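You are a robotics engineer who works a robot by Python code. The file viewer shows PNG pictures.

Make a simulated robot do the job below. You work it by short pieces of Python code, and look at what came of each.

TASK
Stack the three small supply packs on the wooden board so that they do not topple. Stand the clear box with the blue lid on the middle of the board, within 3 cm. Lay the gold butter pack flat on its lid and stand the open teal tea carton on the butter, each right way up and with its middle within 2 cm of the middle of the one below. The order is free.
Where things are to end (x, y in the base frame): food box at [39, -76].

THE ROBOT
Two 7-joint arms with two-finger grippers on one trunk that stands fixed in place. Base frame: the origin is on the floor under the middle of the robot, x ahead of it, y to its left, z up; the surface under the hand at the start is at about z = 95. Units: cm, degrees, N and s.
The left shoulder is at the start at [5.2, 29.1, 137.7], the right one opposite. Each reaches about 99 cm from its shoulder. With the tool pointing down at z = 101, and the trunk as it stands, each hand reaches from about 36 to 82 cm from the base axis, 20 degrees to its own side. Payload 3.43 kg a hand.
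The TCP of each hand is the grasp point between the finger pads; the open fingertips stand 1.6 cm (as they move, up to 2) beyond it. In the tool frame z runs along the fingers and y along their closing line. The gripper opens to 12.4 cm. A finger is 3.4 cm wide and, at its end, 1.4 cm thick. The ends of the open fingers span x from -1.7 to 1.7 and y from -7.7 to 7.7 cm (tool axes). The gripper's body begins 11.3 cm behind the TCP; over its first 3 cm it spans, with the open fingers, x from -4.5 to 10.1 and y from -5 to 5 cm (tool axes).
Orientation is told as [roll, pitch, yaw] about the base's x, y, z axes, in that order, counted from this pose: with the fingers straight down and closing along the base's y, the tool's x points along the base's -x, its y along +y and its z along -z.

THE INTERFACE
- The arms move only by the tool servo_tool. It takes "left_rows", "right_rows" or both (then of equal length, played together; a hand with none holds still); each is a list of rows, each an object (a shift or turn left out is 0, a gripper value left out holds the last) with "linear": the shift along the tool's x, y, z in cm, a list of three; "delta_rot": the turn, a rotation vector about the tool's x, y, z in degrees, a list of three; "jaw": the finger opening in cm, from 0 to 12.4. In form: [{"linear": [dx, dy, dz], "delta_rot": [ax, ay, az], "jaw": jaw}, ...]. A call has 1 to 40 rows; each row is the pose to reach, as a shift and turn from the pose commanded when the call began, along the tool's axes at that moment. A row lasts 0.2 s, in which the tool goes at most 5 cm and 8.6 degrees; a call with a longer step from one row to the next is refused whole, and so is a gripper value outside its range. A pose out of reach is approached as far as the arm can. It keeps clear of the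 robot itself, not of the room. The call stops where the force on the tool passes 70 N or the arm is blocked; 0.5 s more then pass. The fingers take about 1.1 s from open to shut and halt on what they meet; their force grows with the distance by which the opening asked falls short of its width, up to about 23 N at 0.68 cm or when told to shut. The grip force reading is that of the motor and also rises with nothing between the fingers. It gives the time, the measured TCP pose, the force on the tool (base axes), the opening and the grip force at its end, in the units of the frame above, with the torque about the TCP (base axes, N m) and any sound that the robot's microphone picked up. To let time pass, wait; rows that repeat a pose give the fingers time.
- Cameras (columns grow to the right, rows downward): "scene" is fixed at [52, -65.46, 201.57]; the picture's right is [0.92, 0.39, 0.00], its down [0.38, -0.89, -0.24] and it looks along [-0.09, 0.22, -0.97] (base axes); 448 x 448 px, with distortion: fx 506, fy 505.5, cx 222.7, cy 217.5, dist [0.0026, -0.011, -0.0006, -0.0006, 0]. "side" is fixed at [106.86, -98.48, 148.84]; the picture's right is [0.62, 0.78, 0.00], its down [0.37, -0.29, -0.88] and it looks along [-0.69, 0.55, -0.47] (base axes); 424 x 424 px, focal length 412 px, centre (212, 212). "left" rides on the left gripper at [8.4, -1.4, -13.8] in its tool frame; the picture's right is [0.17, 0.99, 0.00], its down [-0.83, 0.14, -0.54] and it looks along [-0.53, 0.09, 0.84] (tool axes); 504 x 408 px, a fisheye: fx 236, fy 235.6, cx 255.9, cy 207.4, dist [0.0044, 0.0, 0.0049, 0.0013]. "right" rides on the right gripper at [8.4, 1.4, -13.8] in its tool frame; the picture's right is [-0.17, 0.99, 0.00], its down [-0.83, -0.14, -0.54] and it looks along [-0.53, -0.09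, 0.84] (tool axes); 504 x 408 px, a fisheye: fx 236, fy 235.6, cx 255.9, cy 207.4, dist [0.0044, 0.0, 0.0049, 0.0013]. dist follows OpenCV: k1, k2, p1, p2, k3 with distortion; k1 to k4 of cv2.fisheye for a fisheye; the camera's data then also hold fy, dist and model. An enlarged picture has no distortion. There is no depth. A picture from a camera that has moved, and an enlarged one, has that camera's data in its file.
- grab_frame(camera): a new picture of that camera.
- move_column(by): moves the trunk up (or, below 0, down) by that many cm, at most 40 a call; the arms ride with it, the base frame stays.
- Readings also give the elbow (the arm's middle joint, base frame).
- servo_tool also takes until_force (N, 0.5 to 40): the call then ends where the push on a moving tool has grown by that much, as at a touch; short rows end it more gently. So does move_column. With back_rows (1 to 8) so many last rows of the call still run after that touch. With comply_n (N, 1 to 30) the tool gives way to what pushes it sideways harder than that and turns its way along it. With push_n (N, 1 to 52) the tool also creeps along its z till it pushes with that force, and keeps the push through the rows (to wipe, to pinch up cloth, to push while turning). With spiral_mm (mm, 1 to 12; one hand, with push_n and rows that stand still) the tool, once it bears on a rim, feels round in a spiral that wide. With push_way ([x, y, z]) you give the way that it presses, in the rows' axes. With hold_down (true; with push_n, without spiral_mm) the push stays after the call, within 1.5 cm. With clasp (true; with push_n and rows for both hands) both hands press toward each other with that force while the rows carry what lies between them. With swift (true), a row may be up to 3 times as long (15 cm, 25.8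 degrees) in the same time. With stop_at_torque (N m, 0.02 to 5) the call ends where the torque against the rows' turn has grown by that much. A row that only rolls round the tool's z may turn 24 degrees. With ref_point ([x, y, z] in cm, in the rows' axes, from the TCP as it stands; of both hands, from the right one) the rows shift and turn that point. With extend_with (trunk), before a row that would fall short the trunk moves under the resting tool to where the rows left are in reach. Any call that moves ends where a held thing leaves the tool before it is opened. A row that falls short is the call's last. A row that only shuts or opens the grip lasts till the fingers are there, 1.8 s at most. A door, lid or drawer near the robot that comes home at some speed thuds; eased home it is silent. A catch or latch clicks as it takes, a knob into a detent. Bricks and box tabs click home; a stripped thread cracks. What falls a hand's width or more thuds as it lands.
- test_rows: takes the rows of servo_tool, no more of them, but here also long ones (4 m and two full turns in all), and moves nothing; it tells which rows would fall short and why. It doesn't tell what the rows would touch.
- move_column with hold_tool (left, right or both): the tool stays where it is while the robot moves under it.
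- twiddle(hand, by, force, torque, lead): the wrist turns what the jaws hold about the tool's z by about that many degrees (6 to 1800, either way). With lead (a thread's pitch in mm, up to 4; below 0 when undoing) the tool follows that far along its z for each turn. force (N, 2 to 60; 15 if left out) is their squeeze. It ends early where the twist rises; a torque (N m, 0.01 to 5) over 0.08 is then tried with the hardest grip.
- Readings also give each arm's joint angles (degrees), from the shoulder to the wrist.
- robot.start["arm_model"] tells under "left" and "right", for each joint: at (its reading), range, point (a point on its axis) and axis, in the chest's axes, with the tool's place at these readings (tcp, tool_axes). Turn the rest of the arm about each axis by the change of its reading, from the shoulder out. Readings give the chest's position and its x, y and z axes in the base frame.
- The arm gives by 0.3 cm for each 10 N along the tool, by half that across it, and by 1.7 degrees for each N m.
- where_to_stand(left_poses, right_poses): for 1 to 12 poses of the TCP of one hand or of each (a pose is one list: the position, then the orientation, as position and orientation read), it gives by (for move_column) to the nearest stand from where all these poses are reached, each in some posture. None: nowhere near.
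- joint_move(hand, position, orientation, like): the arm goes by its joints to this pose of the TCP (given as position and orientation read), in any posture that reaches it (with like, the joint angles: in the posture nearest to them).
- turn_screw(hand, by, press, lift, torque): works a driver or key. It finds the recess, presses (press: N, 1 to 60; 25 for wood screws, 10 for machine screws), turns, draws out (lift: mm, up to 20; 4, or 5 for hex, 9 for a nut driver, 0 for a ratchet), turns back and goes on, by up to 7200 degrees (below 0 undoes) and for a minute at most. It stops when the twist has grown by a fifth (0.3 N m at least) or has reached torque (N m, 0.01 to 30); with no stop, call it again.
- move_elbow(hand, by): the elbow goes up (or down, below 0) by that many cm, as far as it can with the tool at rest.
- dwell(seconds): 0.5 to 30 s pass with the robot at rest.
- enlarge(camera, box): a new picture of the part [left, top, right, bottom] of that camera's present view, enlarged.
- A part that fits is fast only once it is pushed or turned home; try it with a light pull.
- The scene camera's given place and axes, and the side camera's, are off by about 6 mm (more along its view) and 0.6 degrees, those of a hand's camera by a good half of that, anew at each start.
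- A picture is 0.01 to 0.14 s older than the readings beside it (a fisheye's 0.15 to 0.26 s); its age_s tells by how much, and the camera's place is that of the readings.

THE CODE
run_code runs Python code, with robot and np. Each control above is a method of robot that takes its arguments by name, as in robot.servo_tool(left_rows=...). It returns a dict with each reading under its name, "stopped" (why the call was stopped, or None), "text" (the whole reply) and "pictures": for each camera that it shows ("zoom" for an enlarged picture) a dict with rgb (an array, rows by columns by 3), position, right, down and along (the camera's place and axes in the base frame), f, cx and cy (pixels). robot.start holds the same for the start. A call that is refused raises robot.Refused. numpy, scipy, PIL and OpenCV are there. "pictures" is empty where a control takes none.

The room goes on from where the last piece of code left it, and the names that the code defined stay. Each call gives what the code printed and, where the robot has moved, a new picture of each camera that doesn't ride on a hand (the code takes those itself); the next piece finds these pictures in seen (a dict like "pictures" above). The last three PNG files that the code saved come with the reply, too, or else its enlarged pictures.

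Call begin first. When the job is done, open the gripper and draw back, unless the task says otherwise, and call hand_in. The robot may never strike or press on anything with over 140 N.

Request:
begin()

```text
The code runs in /workdir/runs/start0.
time: 0.0
left_position: [43.26, -3.65, 119.83]
left_orientation: [0.0, 0.0, 0.0]
left_contact_force: [0.2, 0.0, 0.3]
left_moment: [-0.02, 0.01, 0.01]
left_width: 12.43
left_grip_force: 0.1
left_joint angles: [146.2, -3.7, -108.1, 99.5, -63.1, 32.9, -164.8]
left_elbow: [36.17, 23.68, 159.9]
right_position: [42.75, -55.47, 122.53]
right_orientation: [0.0, 0.1, -0.1]
right_contact_force: [-0.7, -0.1, -0.9]
right_moment: [0.0, -0.05, -0.01]
right_width: 12.42
right_grip_force: 0.0
right_joint angles: [4.1, 127.7, 11.0, 107.5, -70.4, 31.9, 122.1]
right_elbow: [14.37, -59.3, 159.99]
trunk travel left (down, up): [-52.5, 6.6]
chest position: [3.34, 0.05, 138.27]
chest axes: [[0.9433, 0.0, -0.3321], [0.0, 1.0, 0.0], [0.3321, 0.0, 0.9433]]
at 0 s; pictures: scene, side
```

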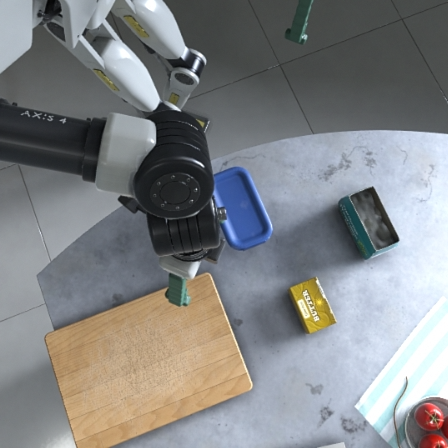

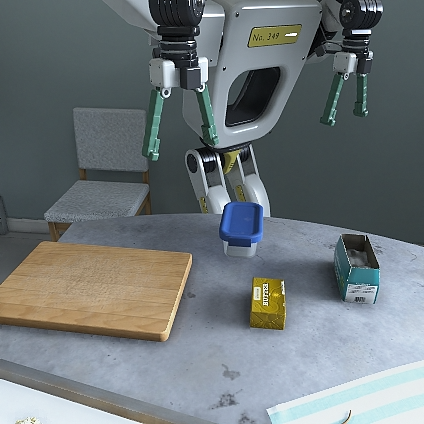

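```python
from PIL import Image
import cv2
print(robot.start.keys())
print({k:(v if k!='rgb' else v.shape) for k,v in robot.start['pictures']['scene'].items()})
print({k:(v if k!='rgb' else v.shape) for k,v in robot.start['pictures']['side'].items()})
def save(p,name,s=1):
    im=Image.fromarray(np.asarray(p['rgb']).astype(np.uint8))
    if s!=1: im=im.resize((int(im.width*s),int(im.height*s)),Image.LANCZOS)
    im.save(name)
r=robot.grab_frame(camera='right'); print(r['text']); 
R0=r['pictures']['right']; print({k:(v if k!='rgb' else v.shape) for k,v in R0.items()})
save(R0,'r0.png',2)
r=robot.grab_frame(camera='left'); L0=r['pictures']['left']; save(L0,'l0.png',2)
save(robot.start['pictures']['scene'],'s0.png',2)
```

```text
dict_keys(['stopped', 'text', 'time', 'left_position', 'left_orientation', 'left_contact_force', 'left_moment', 'left_width', 'left_grip_force', 'left_joint angles', 'left_elbow', 'right_position', 'right_orientation', 'right_contact_force', 'right_moment', 'right_width', 'right_grip_force', 'right_joint angles', 'right_elbow', 'trunk travel left (down, up)', 'chest position', 'chest axes', 'pictures', 'arm_model'])
{'position': array([ 52.  , -65.46, 201.57]), 'right': array([0.92 , 0.392, 0.   ]), 'down': array([ 0.3805, -0.893 , -0.2404]), 'along': array([-0.0942,  0.2212, -0.9707]), 'f': 506.0, 'cx': 222.7, 'cy': 217.5, 'fy': 505.5, 'dist': array([ 0.0026, -0.011 , -0.0006, -0.0006,  0.    ]), 'model': 'radial', 'age_s': 0.084, 'rgb': (448, 448, 3)}
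{'position': array([106.86, -98.48, 148.84]), 'right': array([0.6221, 0.7829, 0.    ]), 'down': array([ 0.3666, -0.2913, -0.8836]), 'along': array([-0.6918,  0.5497, -0.4682]), 'f': 412.0, 'cx': 212.0, 'cy': 212.0, 'age_s': 0.127, 'rgb': (424, 424, 3)}
taken
{'position': array([ 34.35, -53.93, 136.6 ]), 'right': array([0.1653, 0.9863, 0.0011]), 'down': array([ 0.8303, -0.1397,  0.5396]), 'along': array([ 0.5324, -0.0883, -0.8419]), 'f': 236.0, 'cx': 255.9, 'cy': 207.4, 'fy': 235.6, 'dist': array([0.0044, 0.    , 0.0049, 0.0013]), 'model': 'fisheye', 'age_s': 0.197, 'rgb': (408, 504, 3)}
at 0 s; pictures: r0.png, l0.png, s0.png
```

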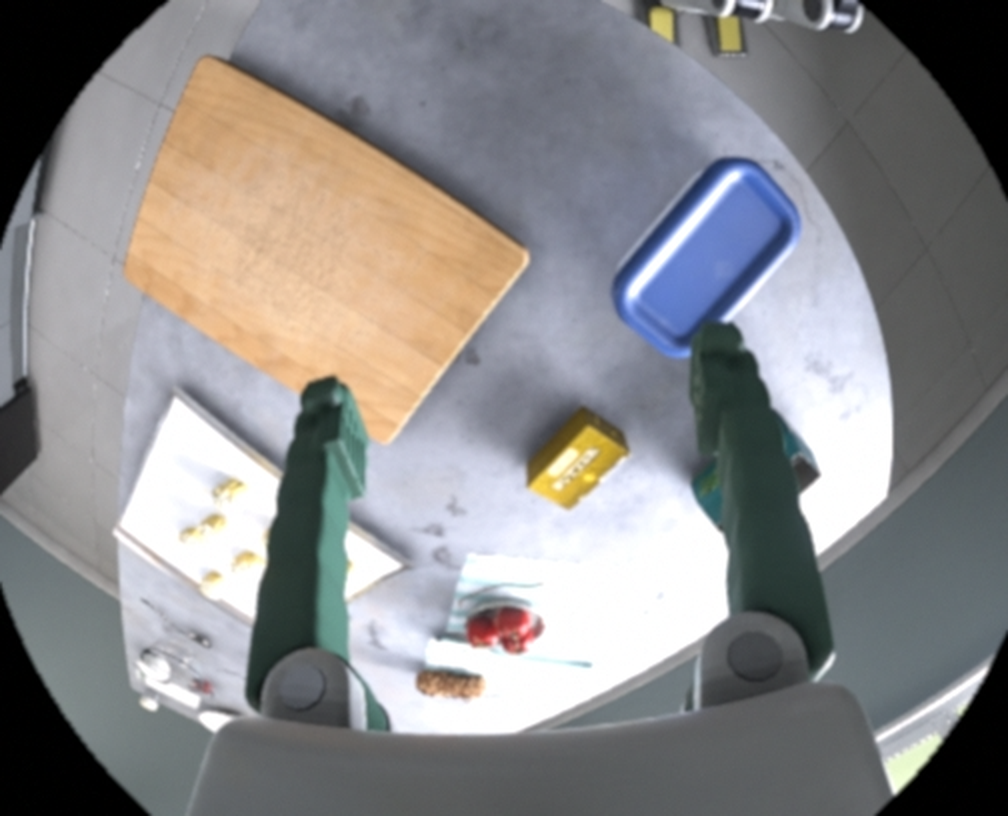

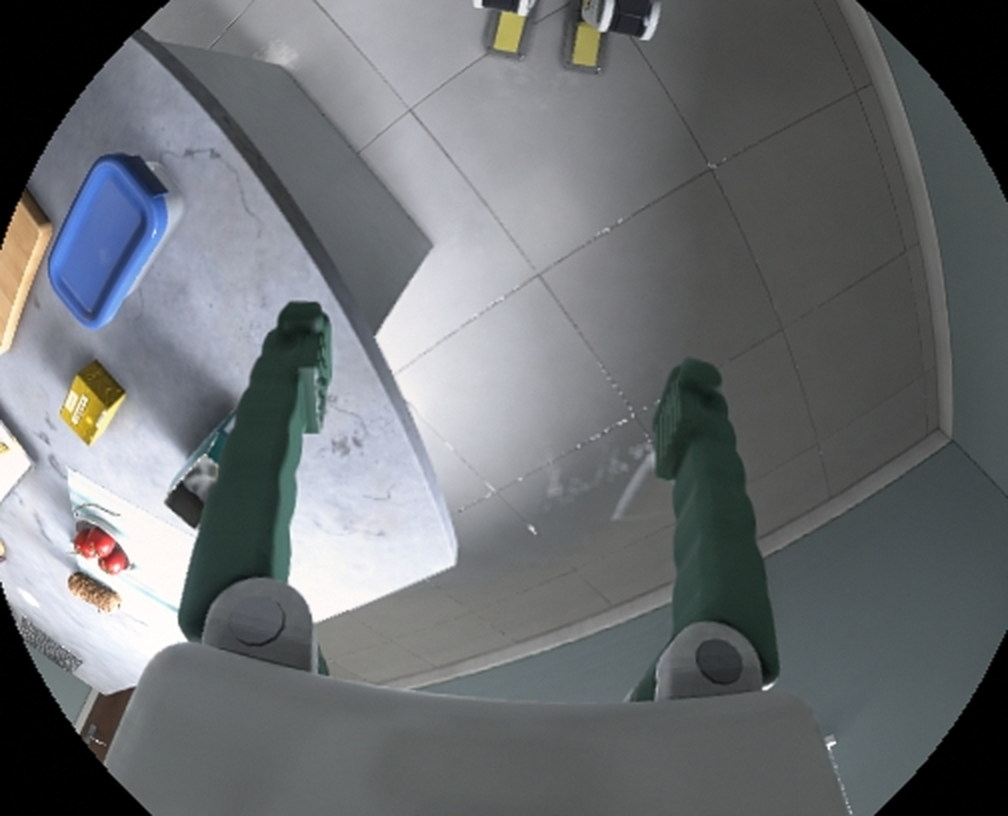

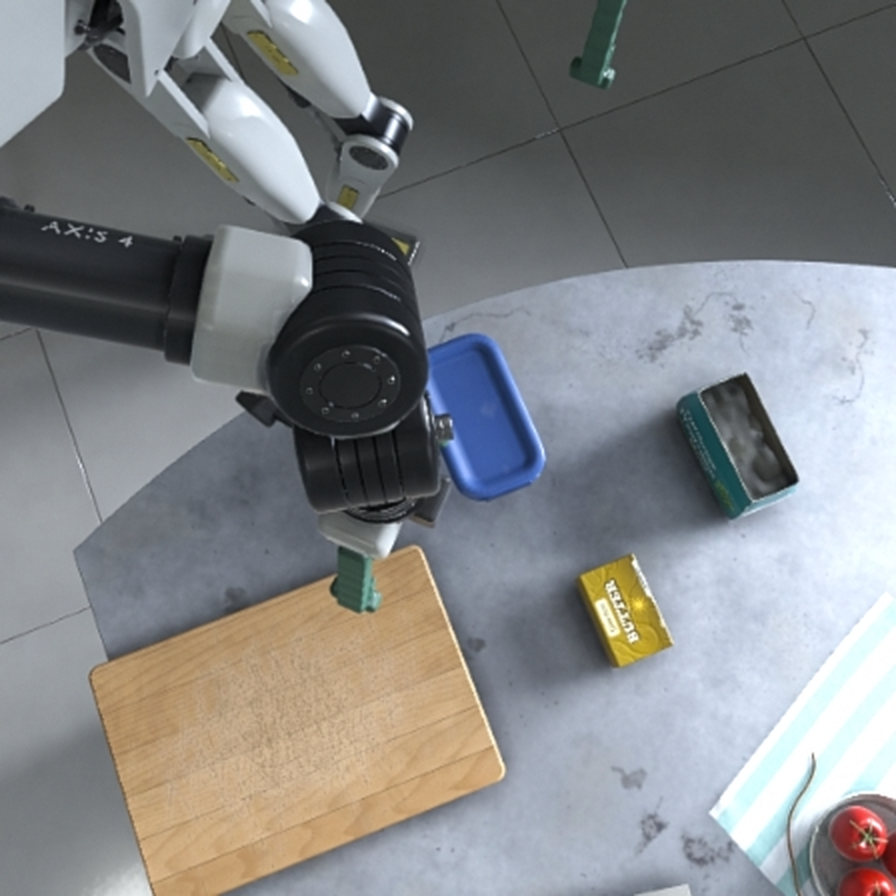

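```python
Z={}
for n,c,b in [('box','side',[200,185,285,270]),('but','side',[225,260,310,345]),('tea','side',[315,225,400,310])]:
    r=robot.enlarge(camera=c,box=b); Z[n]=r['pictures']['zoom']; 
    print({k:(v if k!='rgb' else v.shape) for k,v in Z[n].items()})
    save(Z[n],f'z_{n}.png',2 if Z[n]['rgb'].shape[0]<500 else 1)
```

```text
{'position': array([106.86, -98.48, 148.84]), 'right': array([0.6221, 0.7829, 0.    ]), 'down': array([ 0.3666, -0.2913, -0.8836]), 'along': array([-0.6918,  0.5497, -0.4682]), 'f': 2055.4, 'cx': 59.9, 'cy': 134.7, 'age_s': 0.127, 'rgb': (424, 424, 3)}
{'position': array([106.86, -98.48, 148.84]), 'right': array([0.6221, 0.7829, 0.    ]), 'down': array([ 0.3666, -0.2913, -0.8836]), 'along': array([-0.6918,  0.5497, -0.4682]), 'f': 2055.4, 'cx': -64.8, 'cy': -239.4, 'age_s': 0.127, 'rgb': (424, 424, 3)}
{'position': array([106.86, -98.48, 148.84]), 'right': array([0.6221, 0.7829, 0.    ]), 'down': array([ 0.3666, -0.2913, -0.8836]), 'along': array([-0.6918,  0.5497, -0.4682]), 'f': 2055.4, 'cx': -513.8, 'cy': -64.8, 'age_s': 0.127, 'rgb': (424, 424, 3)}
at 0 s; pictures: z_box.png, z_but.png, z_tea.png
```

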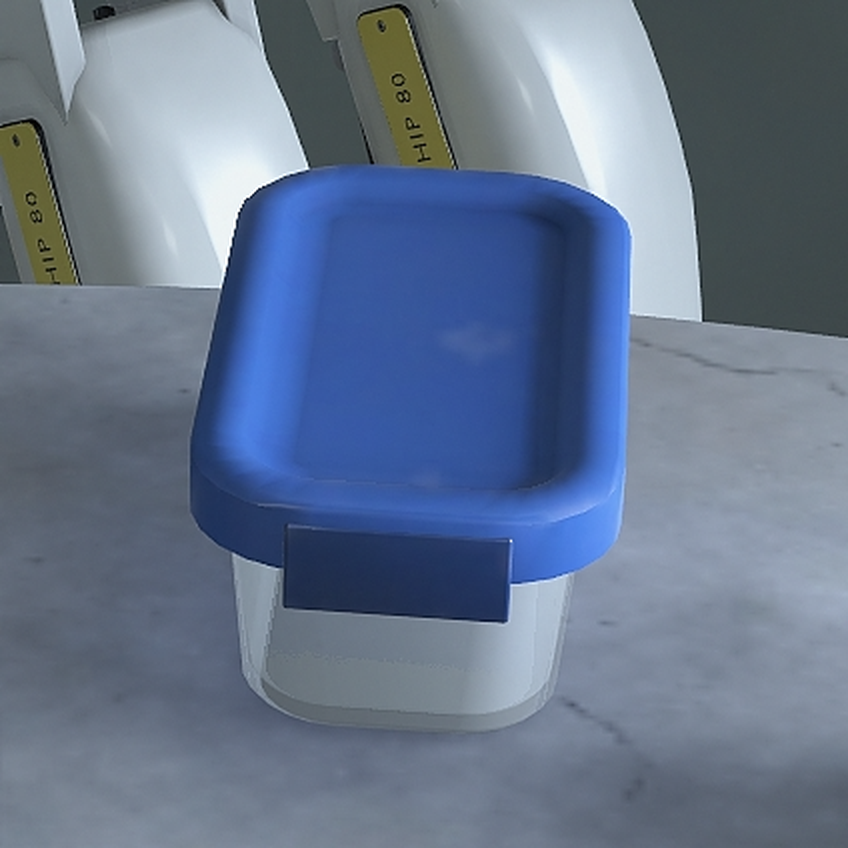

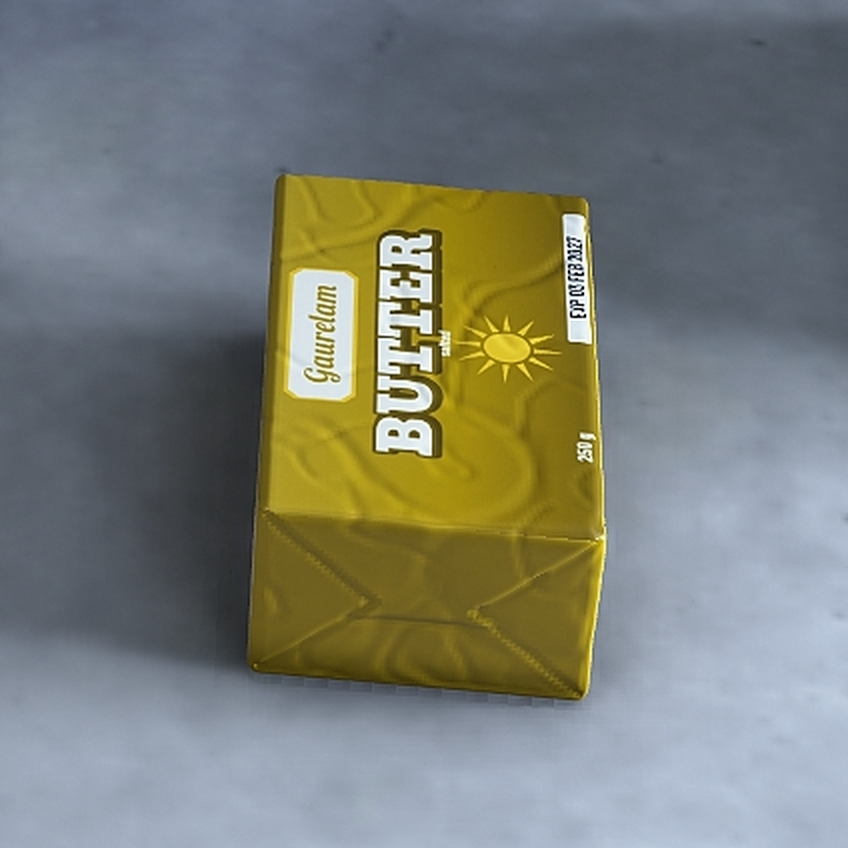

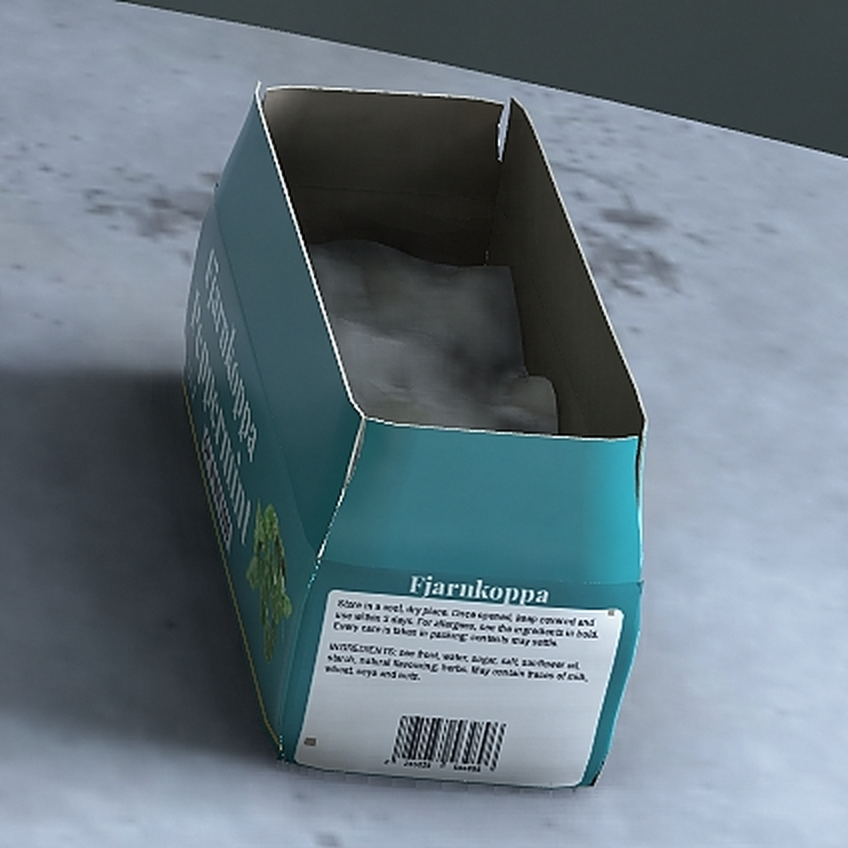

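```python
ZS={}
for n,c,b in [('box','scene',[195,160,295,260]),('but','scene',[270,262,355,347]),('tea','scene',[325,180,415,270])]:
    r=robot.enlarge(camera=c,box=b); ZS[n]=r['pictures']['zoom']; 
    print({k:(v if k!='rgb' else v.shape) for k,v in ZS[n].items()})
    save(ZS[n],f'zs_{n}.png',2 if ZS[n]['rgb'].shape[0]<500 else 1)
```

```text
{'position': array([ 52.  , -65.46, 201.57]), 'right': array([0.92 , 0.392, 0.   ]), 'down': array([ 0.3805, -0.893 , -0.2404]), 'along': array([-0.0942,  0.2212, -0.9707]), 'f': 2265.6, 'cx': 124.1, 'cy': 257.5, 'age_s': 0.084, 'rgb': (448, 448, 3)}
{'position': array([ 52.  , -65.46, 201.57]), 'right': array([0.92 , 0.392, 0.   ]), 'down': array([ 0.3805, -0.893 , -0.2404]), 'along': array([-0.0942,  0.2212, -0.9707]), 'f': 2660.2, 'cx': -248.4, 'cy': -234.2, 'age_s': 0.084, 'rgb': (448, 448, 3)}
{'position': array([ 52.  , -65.46, 201.57]), 'right': array([0.92 , 0.392, 0.   ]), 'down': array([ 0.3805, -0.893 , -0.2404]), 'along': array([-0.0942,  0.2212, -0.9707]), 'f': 2515.0, 'cx': -508.6, 'cy': 186.4, 'age_s': 0.084, 'rgb': (448, 448, 3)}
at 0 s; pictures: zs_box.png, zs_but.png, zs_tea.png
```

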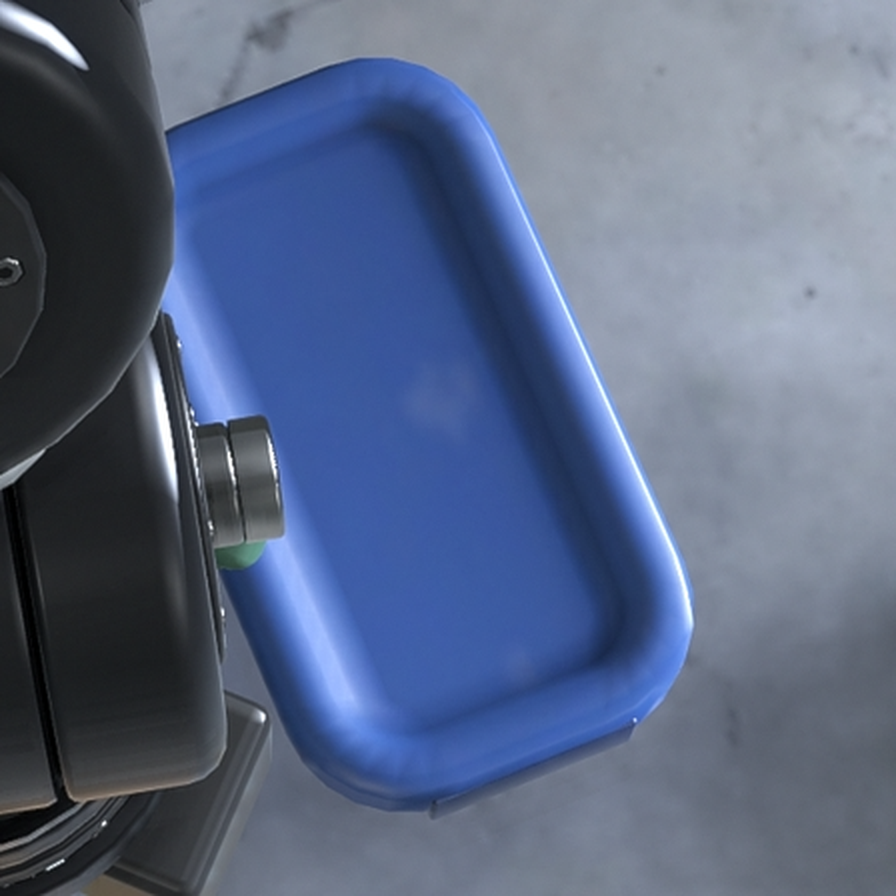

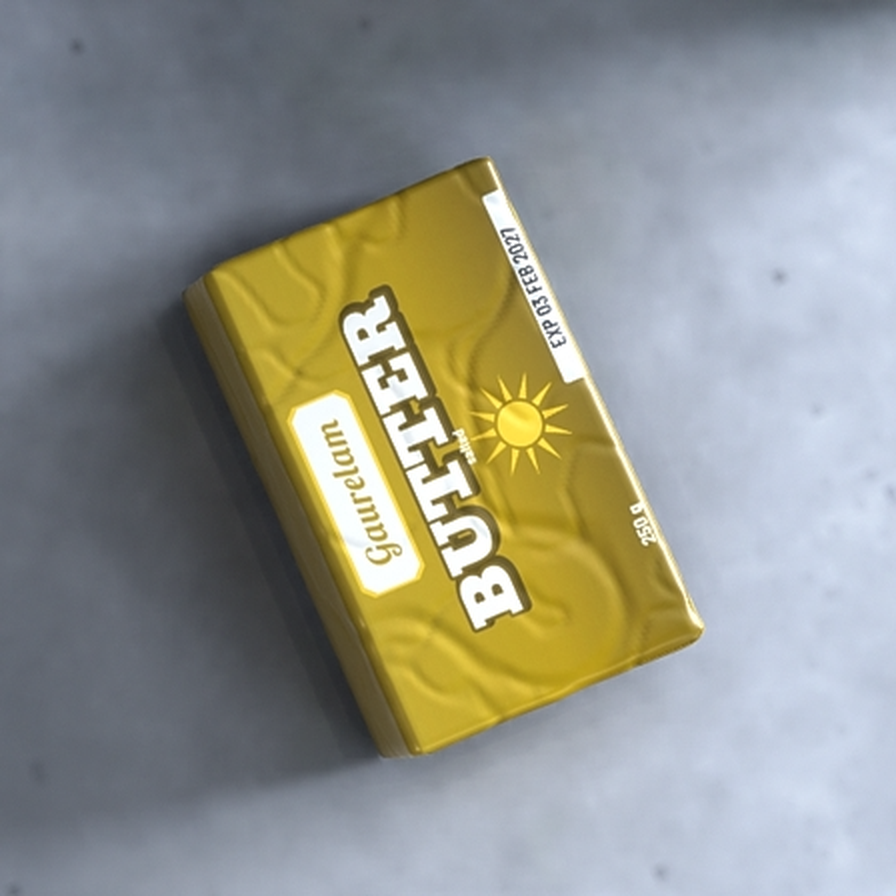

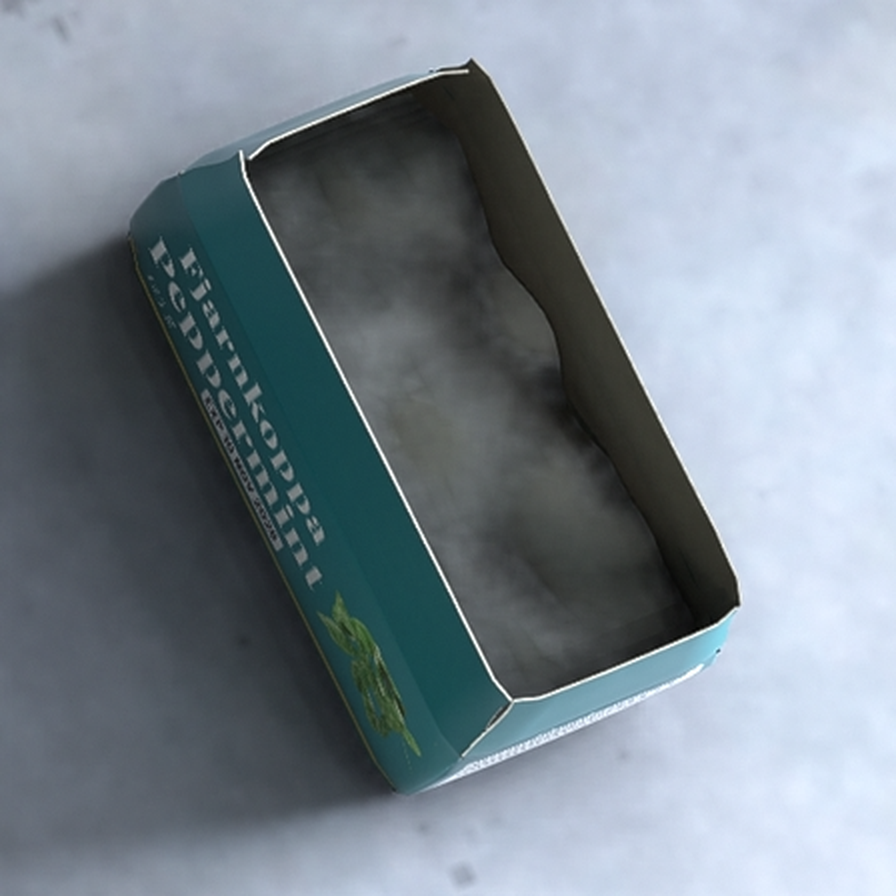

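```python
from scipy.spatial.transform import Rotation as Rot
np.set_printoptions(precision=2,suppress=True,linewidth=150)
def ray(p,u,v,s=1):
    # u,v in an image scaled by s
    u=(u+0.5)/s-0.5 if s!=1 else u; v=(v+0.5)/s-0.5 if s!=1 else v
    K=np.array([[p['f'],0,p['cx']],[0,p.get('fy',p['f']),p['cy']],[0,0,1.]])
    pt=np.array([[[u,v]]],float)
    if p.get('model')=='fisheye':
        x,y=cv2.fisheye.undistortPoints(pt,K,np.array(p['dist'],float))[0,0]
    elif 'dist' in p:
        x,y=cv2.undistortPoints(pt,K,np.array(p['dist'],float))[0,0]
    else:
        x,y=(u-p['cx'])/p['f'],(v-p['cy'])/p['f']
    d=x*np.array(p['right'])+y*np.array(p['down'])+np.array(p['along'])
    return np.array(p['position'],float),d/np.linalg.norm(d)
def onz(p,u,v,z,s=1):
    o,d=ray(p,u,v,s); return o+d*(z-o[2])/d[2]
def tri(*rs):
    A=np.zeros((3,3));b=np.zeros(3)
    for o,d in rs:
        M=np.eye(3)-np.outer(d,d);A+=M;b+=M@o
    x=np.linalg.solve(A,b)
    return x,[round(float(np.linalg.norm(np.cross(x-o,d))),2) for o,d in rs]
def proj(p,X,s=1):
    X=np.atleast_2d(np.array(X,float))-p['position']
    c=np.stack([X@p['right'],X@p['down'],X@p['along']],1)
    K=np.array([[p['f'],0,p['cx']],[0,p.get('fy',p['f']),p['cy']],[0,0,1.]])
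    if p.get('model')=='fisheye':
        uv=cv2.fisheye.projectPoints(c[None],np.zeros(3),np.zeros(3),K,np.array(p['dist'],float))[0][0]
    else:
        uv=cv2.projectPoints(c,np.zeros(3),np.zeros(3),K,np.array(p.get('dist',np.zeros(5)),float))[0][:,0]
    return (uv+0.5)*s-0.5
print('butter')
for a,b in [((207,275),(285,176)),((490,157),(588,198)),((703,630),(604,538)),((420,752),(263,512)),((385,756),(250,670)),((517,423),(510,349))]:
    print(tri(ray(ZS['but'],*a,2),ray(Z['but'],*b,2)))
print('tea')
for a,b in [((241,152),(260,83)),((472,62),(512,98)),((739,603),(645,425)),((512,701),(364,417)),((463,755),(318,562)),((720,652),(642,583)),((400,793),(281,760)),((180,175),(217,186))]:
    print(tri(ray(ZS['tea'],*a,2),ray(Z['tea'],*b,2)))
print('box')
for a,b in [((635,720),(512,540)),((432,803),(286,525)),((440,398),(478,342)),((518,665),(430,480))]:
    print(tri(ray(ZS['box'],*a,2),ray(Z['box'],*b,2)))
S0=robot.start['pictures']['scene'];D0=robot.start['pictures']['side']
print('board')
for a,b in [((419,546),(192,253)),((505,775),(166,333)),((90,672),(41,241))]:
    print(tri(ray(S0,*a,2),ray(D0,*b)))
```

```text
butter
(array([ 60.1 , -50.47,  98.85]), [0.22, 0.22])
(array([ 64.3 , -46.19,  98.79]), [0.23, 0.23])
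(array([ 71.14, -53.05,  98.61]), [0.3, 0.3])
(array([ 66.96, -57.33,  98.68]), [0.37, 0.37])
(array([ 66.92, -57.37,  94.91]), [0.38, 0.38])
(array([ 66.56, -50.76,  98.77]), [0.23, 0.23])
tea
(array([ 64.17, -28.69, 102.93]), [0.09, 0.09])
(array([ 67.91, -24.98, 102.91]), [0.05, 0.05])
(array([ 76.48, -33.65, 102.96]), [0.07, 0.07])
(array([ 72.93, -37.32, 102.81]), [0.15, 0.15])
(array([ 72.98, -37.94,  99.7 ]), [0.23, 0.23])
(array([ 77.22, -33.76,  99.73]), [0.11, 0.11])
(array([ 73.01, -37.94,  94.81]), [0.24, 0.24])
(array([ 63.51, -28.57,  99.92]), [0.12, 0.12])
box
(array([ 52.04, -43.72, 101.36]), [0.17, 0.17])
(array([ 48.56, -47.28, 101.43]), [0.17, 0.17])
(array([ 45.18, -38.48, 101.55]), [0.09, 0.09])
(array([ 49.16, -43.58, 101.49]), [0.14, 0.14])
board
(array([ 43.85, -53.85,  97.64]), [0.22, 0.22])
(array([ 60.51, -71.34,  97.03]), [0.37, 0.37])
(array([ 18.7 , -78.54,  98.06]), [0.46, 0.46])
at 0 s; pictures: none, as the robot has not moved
```

```python
RB=np.diag([-1.,1,-1])
def Rof(o): return Rot.from_euler('xyz',o,degrees=True).as_matrix()@RB
st={'last':robot.start}
def cur(h='right'):
    r=st['last']; return np.array(r[h+'_position'],float),Rof(r[h+'_orientation'])
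def mkrows(pos,ori,h='right',step=2.5,astep=5,jaw=None,ease=True,n=None):
    p,R=cur(h); Rt=Rof(ori)
    dl=R.T@(np.array(pos,float)-p); rv=Rot.from_matrix(R.T@Rt).as_rotvec(degrees=True)
    k=1.57 if ease else 1
    if n is None: n=int(max(1,np.ceil(k*max(np.linalg.norm(dl)/step,np.linalg.norm(rv)/astep))))
    n=min(n,40)
    rows=[]
    for i in range(1,n+1):
        t=i/n
        if ease: t=0.5-0.5*np.cos(np.pi*t)
        row={'linear':[float(x) for x in dl*t],'delta_rot':[float(x) for x in rv*t]}
        if jaw is not None: row['jaw']=float(jaw)
        rows.append(row)
    return rows
def show(r,h='right'):
    print('t',r['time'],'stop',r['stopped'],'pos',r[h+'_position'],'ori',r[h+'_orientation'],'F',r[h+'_contact_force'],'M',r[h+'_moment'],'w',r[h+'_width'],'g',r[h+'_grip_force'])
    for l in r['text'].split('\n'):
        if any(w in l.lower() for w in ['sound','heard','thud','click','short','microph']): print('  >>',l)
def go(pos,ori,h='right',step=2.5,astep=5,jaw=None,ease=True,n=None,**kw):
    rows=mkrows(pos,ori,h,step,astep,jaw,ease,n)
    r=robot.servo_tool(**{h+'_rows':rows},**kw); st['last']=r; show(r,h); return r
def jaws(j,h='right',n=1):
    r=robot.servo_tool(**{h+'_rows':[{'jaw':float(j)}]*n}); st['last']=r; show(r,h); return r
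def wait(s=1,h='right'):
    r=robot.dwell(seconds=s); st['last']=r; show(r,h); return r
def test(pts,h='right'):
    p,R=cur(h); rows=[]
    for pos,ori in pts:
        rows.append({'linear':[float(x) for x in R.T@(np.array(pos,float)-p)],'delta_rot':[float(x) for x in Rot.from_matrix(R.T@Rof(ori)).as_rotvec(degrees=True)]})
    r=robot.test_rows(**{h+'_rows':rows}); print(r['text']); return r
o=[0,0,-45]
test([([44.8,-39.6,118],o),([44.8,-39.6,98],o),([44.8,-39.6,112],o),([39,-76,112],o),([39,-76,100],o),([39,-76,125],o)])
test([([65.6,-51.8,118],o),([65.6,-51.8,96.5],o),([65.6,-51.8,115],o),([39,-76,115],o),([39,-76,105],o)])
test([([70.4,-31.2,118],o),([70.4,-31.2,97],o),([70.4,-31.2,118],o),([39,-76,118],o),([39,-76,109],o),([39,-76,128],o)])
```

```text
right hand would fall short: row 1, 2, 3, 4 (row 1: joint 7 at its end (1 is at the shoulder); short by 5.0 cm and 13.0 degrees; another posture of the arm reaches the last pose; with extend_with the robot looks for a place from which the rows are in reach)
right hand would fall short: row 1 (row 1: joint 2, 5 at its end (1 is at the shoulder); short by 0.7 cm and 1.0 degrees; another posture of the arm reaches the last pose; with extend_with the robot looks for a place from which the rows are in reach)
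right hand would fall short: row 1, 2, 3, 4 (row 1: joint 2, 5 at its end (1 is at the shoulder); short by 10.6 cm and 12.0 degrees; another posture of the arm reaches the last pose; with extend_with the robot looks for a place from which the rows are in reach)
at 0 s; pictures: scene, side
```

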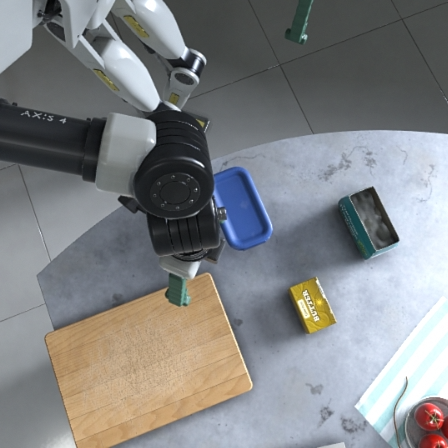

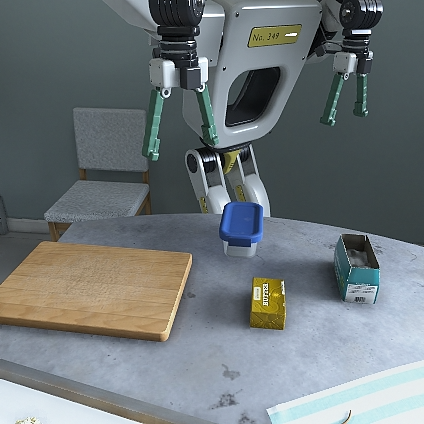

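```python
import pprint
pprint.pprint(robot.start['arm_model']['right'])
pprint.pprint(robot.start['arm_model'].keys())
for yaw in (-45,135):
    o=[0,0,yaw]
    P=[[44.8,-39.6,118],[44.8,-39.6,98],[39,-76,100],[39,-76,125],[65.6,-51.8,118],[65.6,-51.8,96.5],[70.4,-31.2,118],[70.4,-31.2,97]]
    print(robot.where_to_stand(right_poses=[p+o for p in P])['text'])
```

```text
{'at': [4.09, 127.68, 11.04, 107.51, -70.36, 31.88, 122.08],
 'axis': [[0.0, -1.0, 0.0],
          [-0.9974, 0.0, -0.0714],
          [-0.0436, -0.7915, 0.6096],
          [-0.2465, 0.5999, 0.7612],
          [0.2497, -0.7196, 0.648],
          [0.7991, 0.5311, 0.2818],
          [0.3325, 0.0002, -0.9431]],
 'point': [[2.0, -21.61, 0.0],
           [2.0, -29.1, 0.0],
           [1.5, -38.23, 7.04],
           [3.43, -59.18, 24.17],
           [29.98, -51.87, 27.01],
           [34.37, -55.46, 21.33],
           [36.2, -55.46, 16.14]],
 'range': [[-66.0, 170.0],
           [-23.0, 147.0],
           [-147.0, 147.0],
           [2.0, 144.0],
           [-84.0, 84.0],
           [-115.0, 115.0],
           [-172.0, 172.0]],
 'slides': [False, False, False, False, False, False, False],
 'tcp': [42.51, -55.46, -1.78],
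 'tool_axes': [[-0.9431, 0.0001, -0.3325],
               [0.0, 1.0, 0.0002],
               [0.3325, 0.0002, -0.9431]]}
dict_keys(['left', 'right'])
by: -10.0
by: -10.0
at 0 s; pictures: scene, side
```

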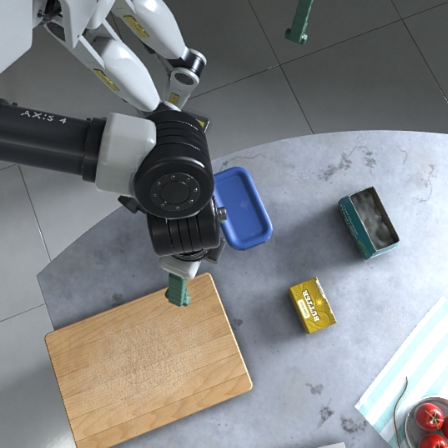

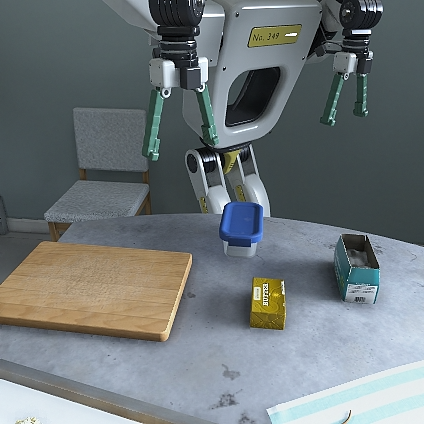

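```python
from scipy.optimize import least_squares
AM=robot.start['arm_model']['right']
at=np.array(AM['at']);rng=np.array(AM['range'])
def fk(q,cp,cA):
    T=np.eye(4); pts=[]
    for i in range(7):
        a=np.array(AM['axis'][i]);a=a/np.linalg.norm(a);p=np.array(AM['point'][i])
        pts.append((T@np.r_[p,1])[:3])
        Ri=Rot.from_rotvec(a*np.radians(q[i]-at[i])).as_matrix()
        Ti=np.eye(4);Ti[:3,:3]=Ri;Ti[:3,3]=p-Ri@p
        T=T@Ti
    C=np.array(cA).T
    pos=C@(T@np.r_[AM['tcp'],1])[:3]+cp
    R=C@T[:3,:3]@np.array(AM['tool_axes']).T
    return pos,R,[C@x+cp for x in pts]
cp=np.array(robot.start['chest position']);cA=robot.start['chest axes']
print(fk(at,cp,cA))
def ik(pos,ori,q0,cp,cA,w=0.3):
    Rt=Rof(ori); mid=rng.mean(1);hw=(rng[:,1]-rng[:,0])/2
    def f(q):
        p,R,_=fk(q,cp,cA)
        return np.r_[(p-pos)*3,Rot.from_matrix(Rt.T@R).as_rotvec(degrees=True)*2,w*((q-mid)/hw)**4*3]
    s=least_squares(f,np.clip(q0,rng[:,0]+1,rng[:,1]-1),bounds=(rng[:,0],rng[:,1]))
    return s.x,np.linalg.norm(s.fun[:6]),np.min(np.minimum(s.x-rng[:,0],rng[:,1]-s.x)),fk(s.x,cp,cA)[2][3]
for dz in (0,-10):
  print('dz',dz)
  for p in [[44.8,-39.6,115],[44.8,-39.6,98],[39,-76,100],[39,-76,122],[65.6,-51.8,112],[65.6,-51.8,96.5],[70.4,-31.2,114],[70.4,-31.2,97]]:
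    q0=at.copy();q0[6]=-13
    q,e,m,el=ik(np.array(p),[0,0,135],q0,cp+[0,0,dz],cA); print(p,q,round(e,2),round(m,1),el)
```

```text
(array([ 42.85, -55.41, 122.47]), array([[-1.,  0.,  0.],
       [ 0.,  1.,  0.],
       [-0.,  0., -1.]]), [array([  5.23, -21.56, 137.61]), array([  5.23, -29.05, 137.61]), array([  7.09, -38.18, 144.41]), array([ 14.6 , -59.13, 159.93]), array([ 40.59, -51.82, 153.79]), array([ 42.84, -55.41, 146.98]), array([ 42.85, -55.41, 141.47])])
dz 0
[44.8, -39.6, 115] [-18.72 132.09  34.9  121.03 -63.25  21.29  16.94] 0.01 14.9 [ 24.06 -56.38 157.34]
[44.8, -39.6, 98] [-44.3  131.68  35.67 116.29 -52.37   1.55  15.12] 0.01 15.3 [ 30.57 -56.55 147.22]
[39, -76, 100] [-19.4  113.83  -5.17  80.02 -46.37  25.42 -37.13] 0.0 33.2 [ 17.29 -64.37 147.51]
[39, -76, 122] [  3.46 130.28 -17.56  79.59 -59.53  44.31 -43.37] 0.0 16.7 [ 14.8  -59.03 159.98]
[65.6, -51.8, 112] [-47.13 147.    39.37  55.14 -69.63  36.91 -24.95] 0.08 0.0 [ 36.83 -48.3  148.63]
[65.6, -51.8, 96.5] [-62.87 147.    40.36  52.32 -54.84  31.45 -18.44] 0.07 0.0 [ 38.66 -48.27 139.68]
[70.4, -31.2, 114] [-57.39 147.    78.89  70.13 -84.    10.98  -7.75] 18.17 0.0 [ 38.46 -47.37 144.77]
[70.4, -31.2, 97] [-66.   147.    66.23  72.02 -64.58   9.15  -4.03] 20.28 0.0 [ 39.09 -47.55 139.03]
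dz -10
[44.8, -39.6, 115] [ -5.86 136.62  33.31 117.25 -67.34  35.26  13.39] 0.01 10.4 [ 20.1  -54.2  152.85]
[44.8, -39.6, 98] [-29.36 130.57  36.06 120.67 -60.07  12.06  17.06] 0.01 16.4 [ 26.84 -57.05 143.1 ]
[39, -76, 100] [ -3.81 120.6  -14.52  82.8  -52.25  32.47 -38.33] 0.0 26.4 [ 15.53 -62.58 143.75]
[39, -76, 122] [  2.5  139.76 -20.57  70.92 -64.87  58.22 -51.73] 0.01 7.2 [ 16.42 -54.77 154.14]
[65.6, -51.8, 112] [-40.58 147.    45.44  51.35 -84.    35.66 -34.21] 4.07 0.0 [ 35.38 -48.09 142.43]
[65.6, -51.8, 96.5] [-50.72 146.74  36.18  57.54 -60.76  36.02 -19.14] 0.04 0.3 [ 37.34 -48.57 136.46]
[70.4, -31.2, 114] [-44.6  147.    70.84  72.83 -84.    20.84  -6.21] 23.19 0.0 [ 36.18 -47.47 141.53]
[70.4, -31.2, 97] [-66.   147.    83.91  68.24 -82.67   4.35  -9.45] 16.91 0.0 [ 39.16 -47.33 129.99]
at 0 s; pictures: none, as the robot has not moved
```

```python
PP=[[44.8,-39.6,115],[44.8,-39.6,98],[39,-76,100],[39,-76,110],[39,-76,122],[65.6,-51.8,112],[65.6,-51.8,96.5],[70.4,-31.2,114],[70.4,-31.2,97]]
for yaw in (135,-45):
 for dz in (5,0,-10):
  print('yaw',yaw,'dz',dz)
  for p in PP:
    q0=np.array([130,30,-115,80,-60,25,0 if yaw==135 else 150.])
    q,e,m,el=ik(np.array(p),[0,0,yaw],q0,cp+[0,0,dz],cA); print(p,q.round(0),round(e,2),round(m,1),el)
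```

```text
yaw 135 dz 5
[44.8, -39.6, 115] [ 142.   56. -126.  120.  -74.   12.   15.] 0.01 9.6 [ 26.17 -59.44 153.96]
[44.8, -39.6, 98] [ 110.   56. -115.  111.  -67.   -8.    8.] 0.0 17.2 [ 29.08 -59.4  141.62]
[39, -76, 100] [ 105.   81. -105.   70.  -71.    6.  -55.] 0.01 13.0 [ 14.25 -66.56 141.03]
[39, -76, 110] [ 141.   82. -129.   73.  -84.    6.  -55.] 0.05 0.0 [ 12.87 -66.83 144.98]
[39, -76, 122] [ 156.   71. -147.   64.  -84.   18.  -58.] 17.8 0.0 [ 17.02 -64.78 151.3 ]
[65.6, -51.8, 112] [ 125.   35. -130.   52.  -72.   28.  -28.] 0.01 11.5 [ 37.41 -49.31 149.29]
[65.6, -51.8, 96.5] [ 103.   32. -117.   37.  -67.   20.  -34.] 0.01 17.3 [ 39.01 -47.08 137.65]
[70.4, -31.2, 114] [ 125.   15. -131.   51.  -70.   35.   -8.] 0.01 13.7 [ 42.17 -36.59 150.93]
[70.4, -31.2, 97] [ 104.   11. -121.   33.  -67.   23.  -17.] 0.02 17.3 [ 43.2  -33.95 137.59]
yaw 135 dz 0
[44.8, -39.6, 115] [ 151.   55. -128.  120.  -77.   18.   15.] 0.01 7.4 [ 24.84 -58.96 152.16]
[44.8, -39.6, 98] [ 120.   57. -119.  115.  -69.   -3.   11.] 0.01 14.9 [ 28.58 -59.67 140.46]
[39, -76, 100] [ 119.   82. -112.   72.  -78.    5.  -55.] 0.02 5.7 [ 13.3  -66.81 137.76]
[39, -76, 110] [ 157.   77. -147.   71.  -84.   12.  -55.] 4.49 0.0 [ 14.19 -66.13 143.56]
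[39, -76, 122] [ 157.   68. -147.   61.  -84.   20.  -58.] 27.45 0.0 [ 18.1  -63.99 147.84]
[65.6, -51.8, 112] [ 131.   34. -135.   53.  -74.   33.  -29.] 0.02 9.6 [ 37.02 -48.57 147.58]
[65.6, -51.8, 96.5] [ 111.   35. -121.   45.  -69.   21.  -31.] 0.01 15.4 [ 38.43 -48.74 136.67]
[70.4, -31.2, 114] [ 131.   13. -135.   51.  -71.   41.   -9.] 0.02 12.2 [ 41.45 -35.73 149.2 ]
[70.4, -31.2, 97] [ 111.   14. -123.   42.  -68.   24.  -13.] 0.01 16.0 [ 43.22 -35.93 136.85]
yaw 135 dz -10
[44.8, -39.6, 115] [ 165.   50. -131.  116.  -81.   32.   11.] 0.02 3.0 [ 22.   -56.99 148.32]
[44.8, -39.6, 98] [ 139.   56. -125.  120.  -74.    9.   15.] 0.01 10.5 [ 26.67 -59.56 137.63]
[39, -76, 100] [ 157.   77. -147.   71.  -84.   12.  -55.] 4.49 0.0 [ 14.19 -66.13 133.56]
[39, -76, 110] [ 157.   69. -147.   62.  -84.   19.  -58.] 23.6 0.0 [ 17.74 -64.29 137.24]
[39, -76, 122] [ 162.   63. -147.   58.  -84.   21.  -58.] 45.97 0.0 [ 18.92 -62.6  140.93]
[65.6, -51.8, 112] [ 140.   27. -147.   47.  -79.   48.  -35.] 0.05 0.0 [ 36.86 -44.97 143.01]
[65.6, -51.8, 96.5] [ 124.   35. -129.   52.  -72.   28.  -28.] 0.01 11.7 [ 37.46 -49.35 133.95]
[70.4, -31.2, 114] [ 138.    7. -147.   44.  -75.   57.  -16.] 0.09 0.0 [ 40.14 -31.77 143.88]
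[70.4, -31.2, 97] [ 123.   15. -129.   50.  -70.   32.   -9.] 0.01 14.1 [ 42.42 -36.76 134.53]
yaw -45 dz 5
[44.8, -39.6, 115] [ 129.   62. -109.  106.  -84.   13.  172.] 22.76 0.0 [ 25.17 -61.59 148.48]
[44.8, -39.6, 98] [ 77.  59. -69. 103. -84. -15. 172.] 11.0 0.0 [ 24.63 -60.56 131.56]
[39, -76, 100] [ 104.   81. -104.   70.  -71.    6.  125.] 0.01 12.7 [ 14.24 -66.56 140.93]
[39, -76, 110] [ 141.   82. -129.   73.  -84.    6.  125.] 0.05 0.0 [ 12.89 -66.82 144.98]
[39, -76, 122] [ 156.   71. -147.   64.  -84.   18.  122.] 17.77 0.0 [ 17.03 -64.77 151.3 ]
[65.6, -51.8, 112] [ 123.   36. -126.   51.  -75.   26.  150.] 0.01 8.9 [ 37.48 -49.42 148.63]
[65.6, -51.8, 96.5] [ 101.   32. -109.   34.  -71.   15.  141.] 0.01 13.4 [ 39.04 -46.73 136.7 ]
[70.4, -31.2, 114] [ 122.   15. -123.   47.  -77.   29.  166.] 0.01 6.0 [ 42.46 -36.71 149.42]
[70.4, -31.2, 97] [ 101.   10. -109.   24.  -73.   15.  153.] 0.02 10.6 [ 43.1  -32.61 135.99]
yaw -45 dz 0
[44.8, -39.6, 115] [ 144.   58. -121.  105.  -84.   21.  172.] 23.11 0.0 [ 24.81 -60.35 148.93]
[44.8, -39.6, 98] [ 89.  62. -78. 105. -84.  -7. 172.] 16.0 0.0 [ 24.9  -61.62 131.05]
[39, -76, 100] [ 119.   82. -112.   72.  -78.    5.  125.] 0.02 5.6 [ 13.31 -66.81 137.72]
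[39, -76, 110] [ 157.   77. -147.   71.  -84.   12.  125.] 4.45 0.0 [ 14.2  -66.13 143.56]
[39, -76, 122] [ 157.   68. -147.   61.  -84.   20.  122.] 27.42 0.0 [ 18.11 -63.98 147.84]
[65.6, -51.8, 112] [ 130.   34. -132.   51.  -77.   32.  150.] 0.01 7.3 [ 37.12 -48.67 147.04]
[65.6, -51.8, 96.5] [ 108.   35. -114.   43.  -72.   17.  146.] 0.01 11.9 [ 38.42 -48.7  135.76]
[70.4, -31.2, 114] [ 128.   14. -128.   47.  -78.   36.  166.] 0.01 6.1 [ 41.83 -35.79 147.88]
[70.4, -31.2, 97] [ 107.   14. -110.   36.  -76.   16.  159.] 0.01 8.5 [ 43.2  -35.56 134.98]
yaw -45 dz -10
[44.8, -39.6, 115] [ 165.   48. -136.  103.  -84.   37.  172.] 19.1 0.0 [ 22.74 -56.09 148.9 ]
[44.8, -39.6, 98] [ 122.   63. -104.  106.  -84.   10.  172.] 22.2 0.0 [ 25.21 -61.88 131.3 ]
[39, -76, 100] [ 157.   77. -147.   71.  -84.   12.  125.] 4.45 0.0 [ 14.2  -66.13 133.56]
[39, -76, 110] [ 157.   69. -147.   62.  -84.   19.  122.] 23.57 0.0 [ 17.75 -64.28 137.24]
[39, -76, 122] [ 162.   63. -147.   58.  -84.   21.  122.] 45.94 0.0 [ 18.93 -62.6  140.94]
[65.6, -51.8, 112] [ 139.   27. -147.   46.  -80.   47.  145.] 0.04 0.4 [ 36.93 -44.94 142.89]
[65.6, -51.8, 96.5] [ 123.   36. -125.   51.  -75.   26.  150.] 0.01 9.0 [ 37.52 -49.46 133.28]
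[70.4, -31.2, 114] [ 138.    6. -146.   42.  -78.   57.  162.] 0.05 0.9 [ 40.37 -31.52 143.41]
[70.4, -31.2, 97] [ 120.   16. -121.   46.  -77.   26.  166.] 0.01 6.4 [ 42.66 -36.86 132.94]
at 0 s; pictures: none, as the robot has not moved
```

```python
def ori_lean(yaw,a):
    # lean about the closing axis
    return list(Rot.from_matrix(Rof([0,0,yaw])@Rot.from_euler('y',a,degrees=True).as_matrix()@RB).as_euler('xyz',degrees=True))
for fam,q00 in (('B',[130,30,-115,80,-60,25,0]),('A',[-20,130,30,80,-60,25,0])):
 for a in (-30,-20,-10,10,20):
  o=ori_lean(135,a)
  print(fam,'lean',a,np.round(o,1),'z',Rof(o)[:,2])
  for p in [[70.4,-31.2,97.5],[70.4,-31.2,113],[39,-76,110],[39,-76,120]]:
    q,e,m,el=ik(np.array(p),o,np.array(q00,float),cp+[0,0,5],cA); print('   ',p,q.round(0),round(e,2),round(m,1),el)
```

```text
B lean -30 [  0. -30. 135.] z [-0.35  0.35 -0.87]
    [70.4, -31.2, 97.5] [ 104.   11. -147.   26.  -45.   72.   -5.] 18.25 0.0 [ 42.85 -34.81 136.08]
    [70.4, -31.2, 113] [ 120.   13. -147.   38.  -60.   75.  -11.] 17.36 0.0 [ 42.92 -36.21 147.  ]
    [39, -76, 110] [ 123.   60. -147.   45.  -84.   47.  -70.] 22.42 0.0 [ 25.93 -61.57 144.79]
    [39, -76, 120] [ 135.   63. -147.   53.  -84.   41.  -63.] 40.65 0.0 [ 23.5  -62.59 148.27]
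B lean -20 [  0. -20. 135.] z [-0.24  0.24 -0.94]
    [70.4, -31.2, 97.5] [ 104.    8. -147.   25.  -51.   65.   -8.] 9.9 0.0 [ 43.13 -32.98 136.35]
    [70.4, -31.2, 113] [ 120.   10. -147.   35.  -65.   68.  -16.] 8.88 0.0 [ 43.25 -34.06 147.14]
    [39, -76, 110] [ 127.   61. -147.   44.  -84.   43.  -70.] 7.84 0.0 [ 25.23 -61.9  146.1 ]
    [39, -76, 120] [ 139.   64. -147.   53.  -84.   35.  -63.] 28.68 0.0 [ 22.42 -62.94 149.42]
B lean -10 [  0. -10. 135.] z [-0.12  0.12 -0.98]
    [70.4, -31.2, 97.5] [ 104.    6. -147.   23.  -54.   57.   -9.] 1.58 0.0 [ 43.26 -31.04 136.23]
    [70.4, -31.2, 113] [ 120.    7. -147.   33.  -67.   61.  -15.] 0.23 0.0 [ 43.42 -32.17 147.35]
    [39, -76, 110] [ 136.   70. -140.   56.  -84.   25.  -63.] 0.03 0.0 [ 19.79 -64.5  147.29]
    [39, -76, 120] [ 146.   67. -147.   57.  -84.   28.  -62.] 18.84 0.0 [ 20.29 -63.71 150.54]
B lean 10 [  0.  10. 135.] z [ 0.12 -0.12 -0.98]
    [70.4, -31.2, 97.5] [ 106.   18. -114.   52.  -66.    3.   -8.] 0.0 17.6 [ 42.62 -37.96 138.91]
    [70.4, -31.2, 113] [ 126.   19. -125.   64.  -70.   17.    0.] 0.01 14.4 [ 41.53 -38.83 151.39]
    [39, -76, 110] [  6. 113. -21.  93. -47.  13. -35.] 0.0 33.6 [ 11.55 -64.82 155.71]
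    [39, -76, 120] [ 166.   79. -147.   77.  -84.    3.  -51.] 14.18 0.0 [ 12.32 -66.54 148.55]
B lean 20 [  0.  20. 135.] z [ 0.24 -0.24 -0.94]
    [70.4, -31.2, 97.5] [ 105.   19. -113.   61.  -67.  -12.   -1.] 0.0 17.3 [ 42.36 -38.9  138.71]
    [70.4, -31.2, 113] [ 127.   19. -125.   73.  -70.    4.    8.] 0.01 14.1 [ 41.31 -39.15 151.95]
    [39, -76, 110] [ 22. 111. -33. 102. -45.  -2. -34.] 0.0 36.4 [  7.43 -65.69 154.61]
    [39, -76, 120] [ 28. 119. -30. 103. -52.   7. -33.] 0.0 28.1 [  5.34 -63.52 160.  ]
A lean -30 [  0. -30. 135.] z [-0.35  0.35 -0.87]
    [70.4, -31.2, 97.5] [-66. 147.  50.  63. -49.  45.  -3.] 38.29 0.0 [ 38.9  -47.95 143.24]
    [70.4, -31.2, 113] [-63. 147.  70.  57. -80.  40. -18.] 33.28 0.0 [ 38.97 -47.47 146.26]
    [39, -76, 110] [-52. 130. -20.  44.  11.  87.   1.] 0.02 14.4 [ 28.62 -59.39 147.48]
    [39, -76, 120] [-38. 131. -30.  46.  27.  95.  16.] 0.01 16.4 [ 26.73 -59.32 153.2 ]
A lean -20 [  0. -20. 135.] z [-0.24  0.24 -0.94]
    [70.4, -31.2, 97.5] [-66. 147.  54.  66. -53.  33.  -4.] 32.35 0.0 [ 38.96 -47.82 143.44]
    [70.4, -31.2, 113] [-65. 147.  79.  59. -84.  26. -17.] 26.81 0.0 [ 39.09 -47.37 145.55]
    [39, -76, 110] [-40. 130. -13.  58. -36.  68. -35.] 0.01 17.4 [ 27.47 -59.13 152.16]
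    [39, -76, 120] [-30. 135. -21.  58. -46.  76. -45.] 0.01 12.1 [ 27.22 -57.09 157.48]
A lean -10 [  0. -10. 135.] z [-0.12  0.12 -0.98]
    [70.4, -31.2, 97.5] [-66. 147.  57.  69. -55.  22.  -3.] 27.39 0.0 [ 39.   -47.75 143.58]
    [70.4, -31.2, 113] [-65. 147.  83.  63. -84.  15. -14.] 21.22 0.0 [ 39.12 -47.34 145.41]
    [39, -76, 110] [-26. 122.  -6.  69. -49.  46. -41.] 0.0 24.7 [ 21.9  -61.77 154.55]
    [39, -76, 120] [-15. 129. -14.  70. -55.  55. -45.] 0.0 17.9 [ 21.15 -59.43 160.35]
A lean 10 [  0.  10. 135.] z [ 0.12 -0.12 -0.98]
    [70.4, -31.2, 97.5] [-66. 147.  60.  79. -57.  -2.   2.] 22.43 0.0 [ 39.03 -47.69 143.69]
    [70.4, -31.2, 113] [-66. 147.  86.  74. -84.  -6.  -4.] 14.33 0.0 [ 39.15 -47.33 145.09]
    [39, -76, 110] [  6. 113. -21.  93. -47.  13. -35.] 0.0 33.6 [ 11.55 -64.82 155.71]
    [39, -76, 120] [ 15. 121. -22.  94. -54.  21. -36.] 0.0 25.7 [  9.73 -62.57 161.24]
A lean 20 [  0.  20. 135.] z [ 0.24 -0.24 -0.94]
    [70.4, -31.2, 97.5] [-66. 147.  59.  84. -58. -13.   5.] 23.09 0.0 [ 39.02 -47.7  143.68]
    [70.4, -31.2, 113] [-66. 147.  84.  81. -84. -16.   2.] 13.68 0.0 [ 39.16 -47.33 145.02]
    [39, -76, 110] [ 22. 111. -33. 102. -45.  -2. -34.] 0.0 36.4 [  7.43 -65.69 154.61]
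    [39, -76, 120] [ 28. 119. -30. 103. -52.   7. -33.] 0.0 28.1 [  5.34 -63.52 160.  ]
at 0 s; pictures: none, as the robot has not moved
```

```python
O=[0,0,135]
test([([42.75,-55.47,122],[0,0,60]),([42.75,-55.47,122],O),([44.8,-39.6,116],O),([44.8,-39.6,98],O),([44.8,-39.6,108],O),([39,-76,108],O),([39,-76,100],O),([39,-76,120],O)])
```

```text
every row is in reach
at 0 s; pictures: scene, side
```

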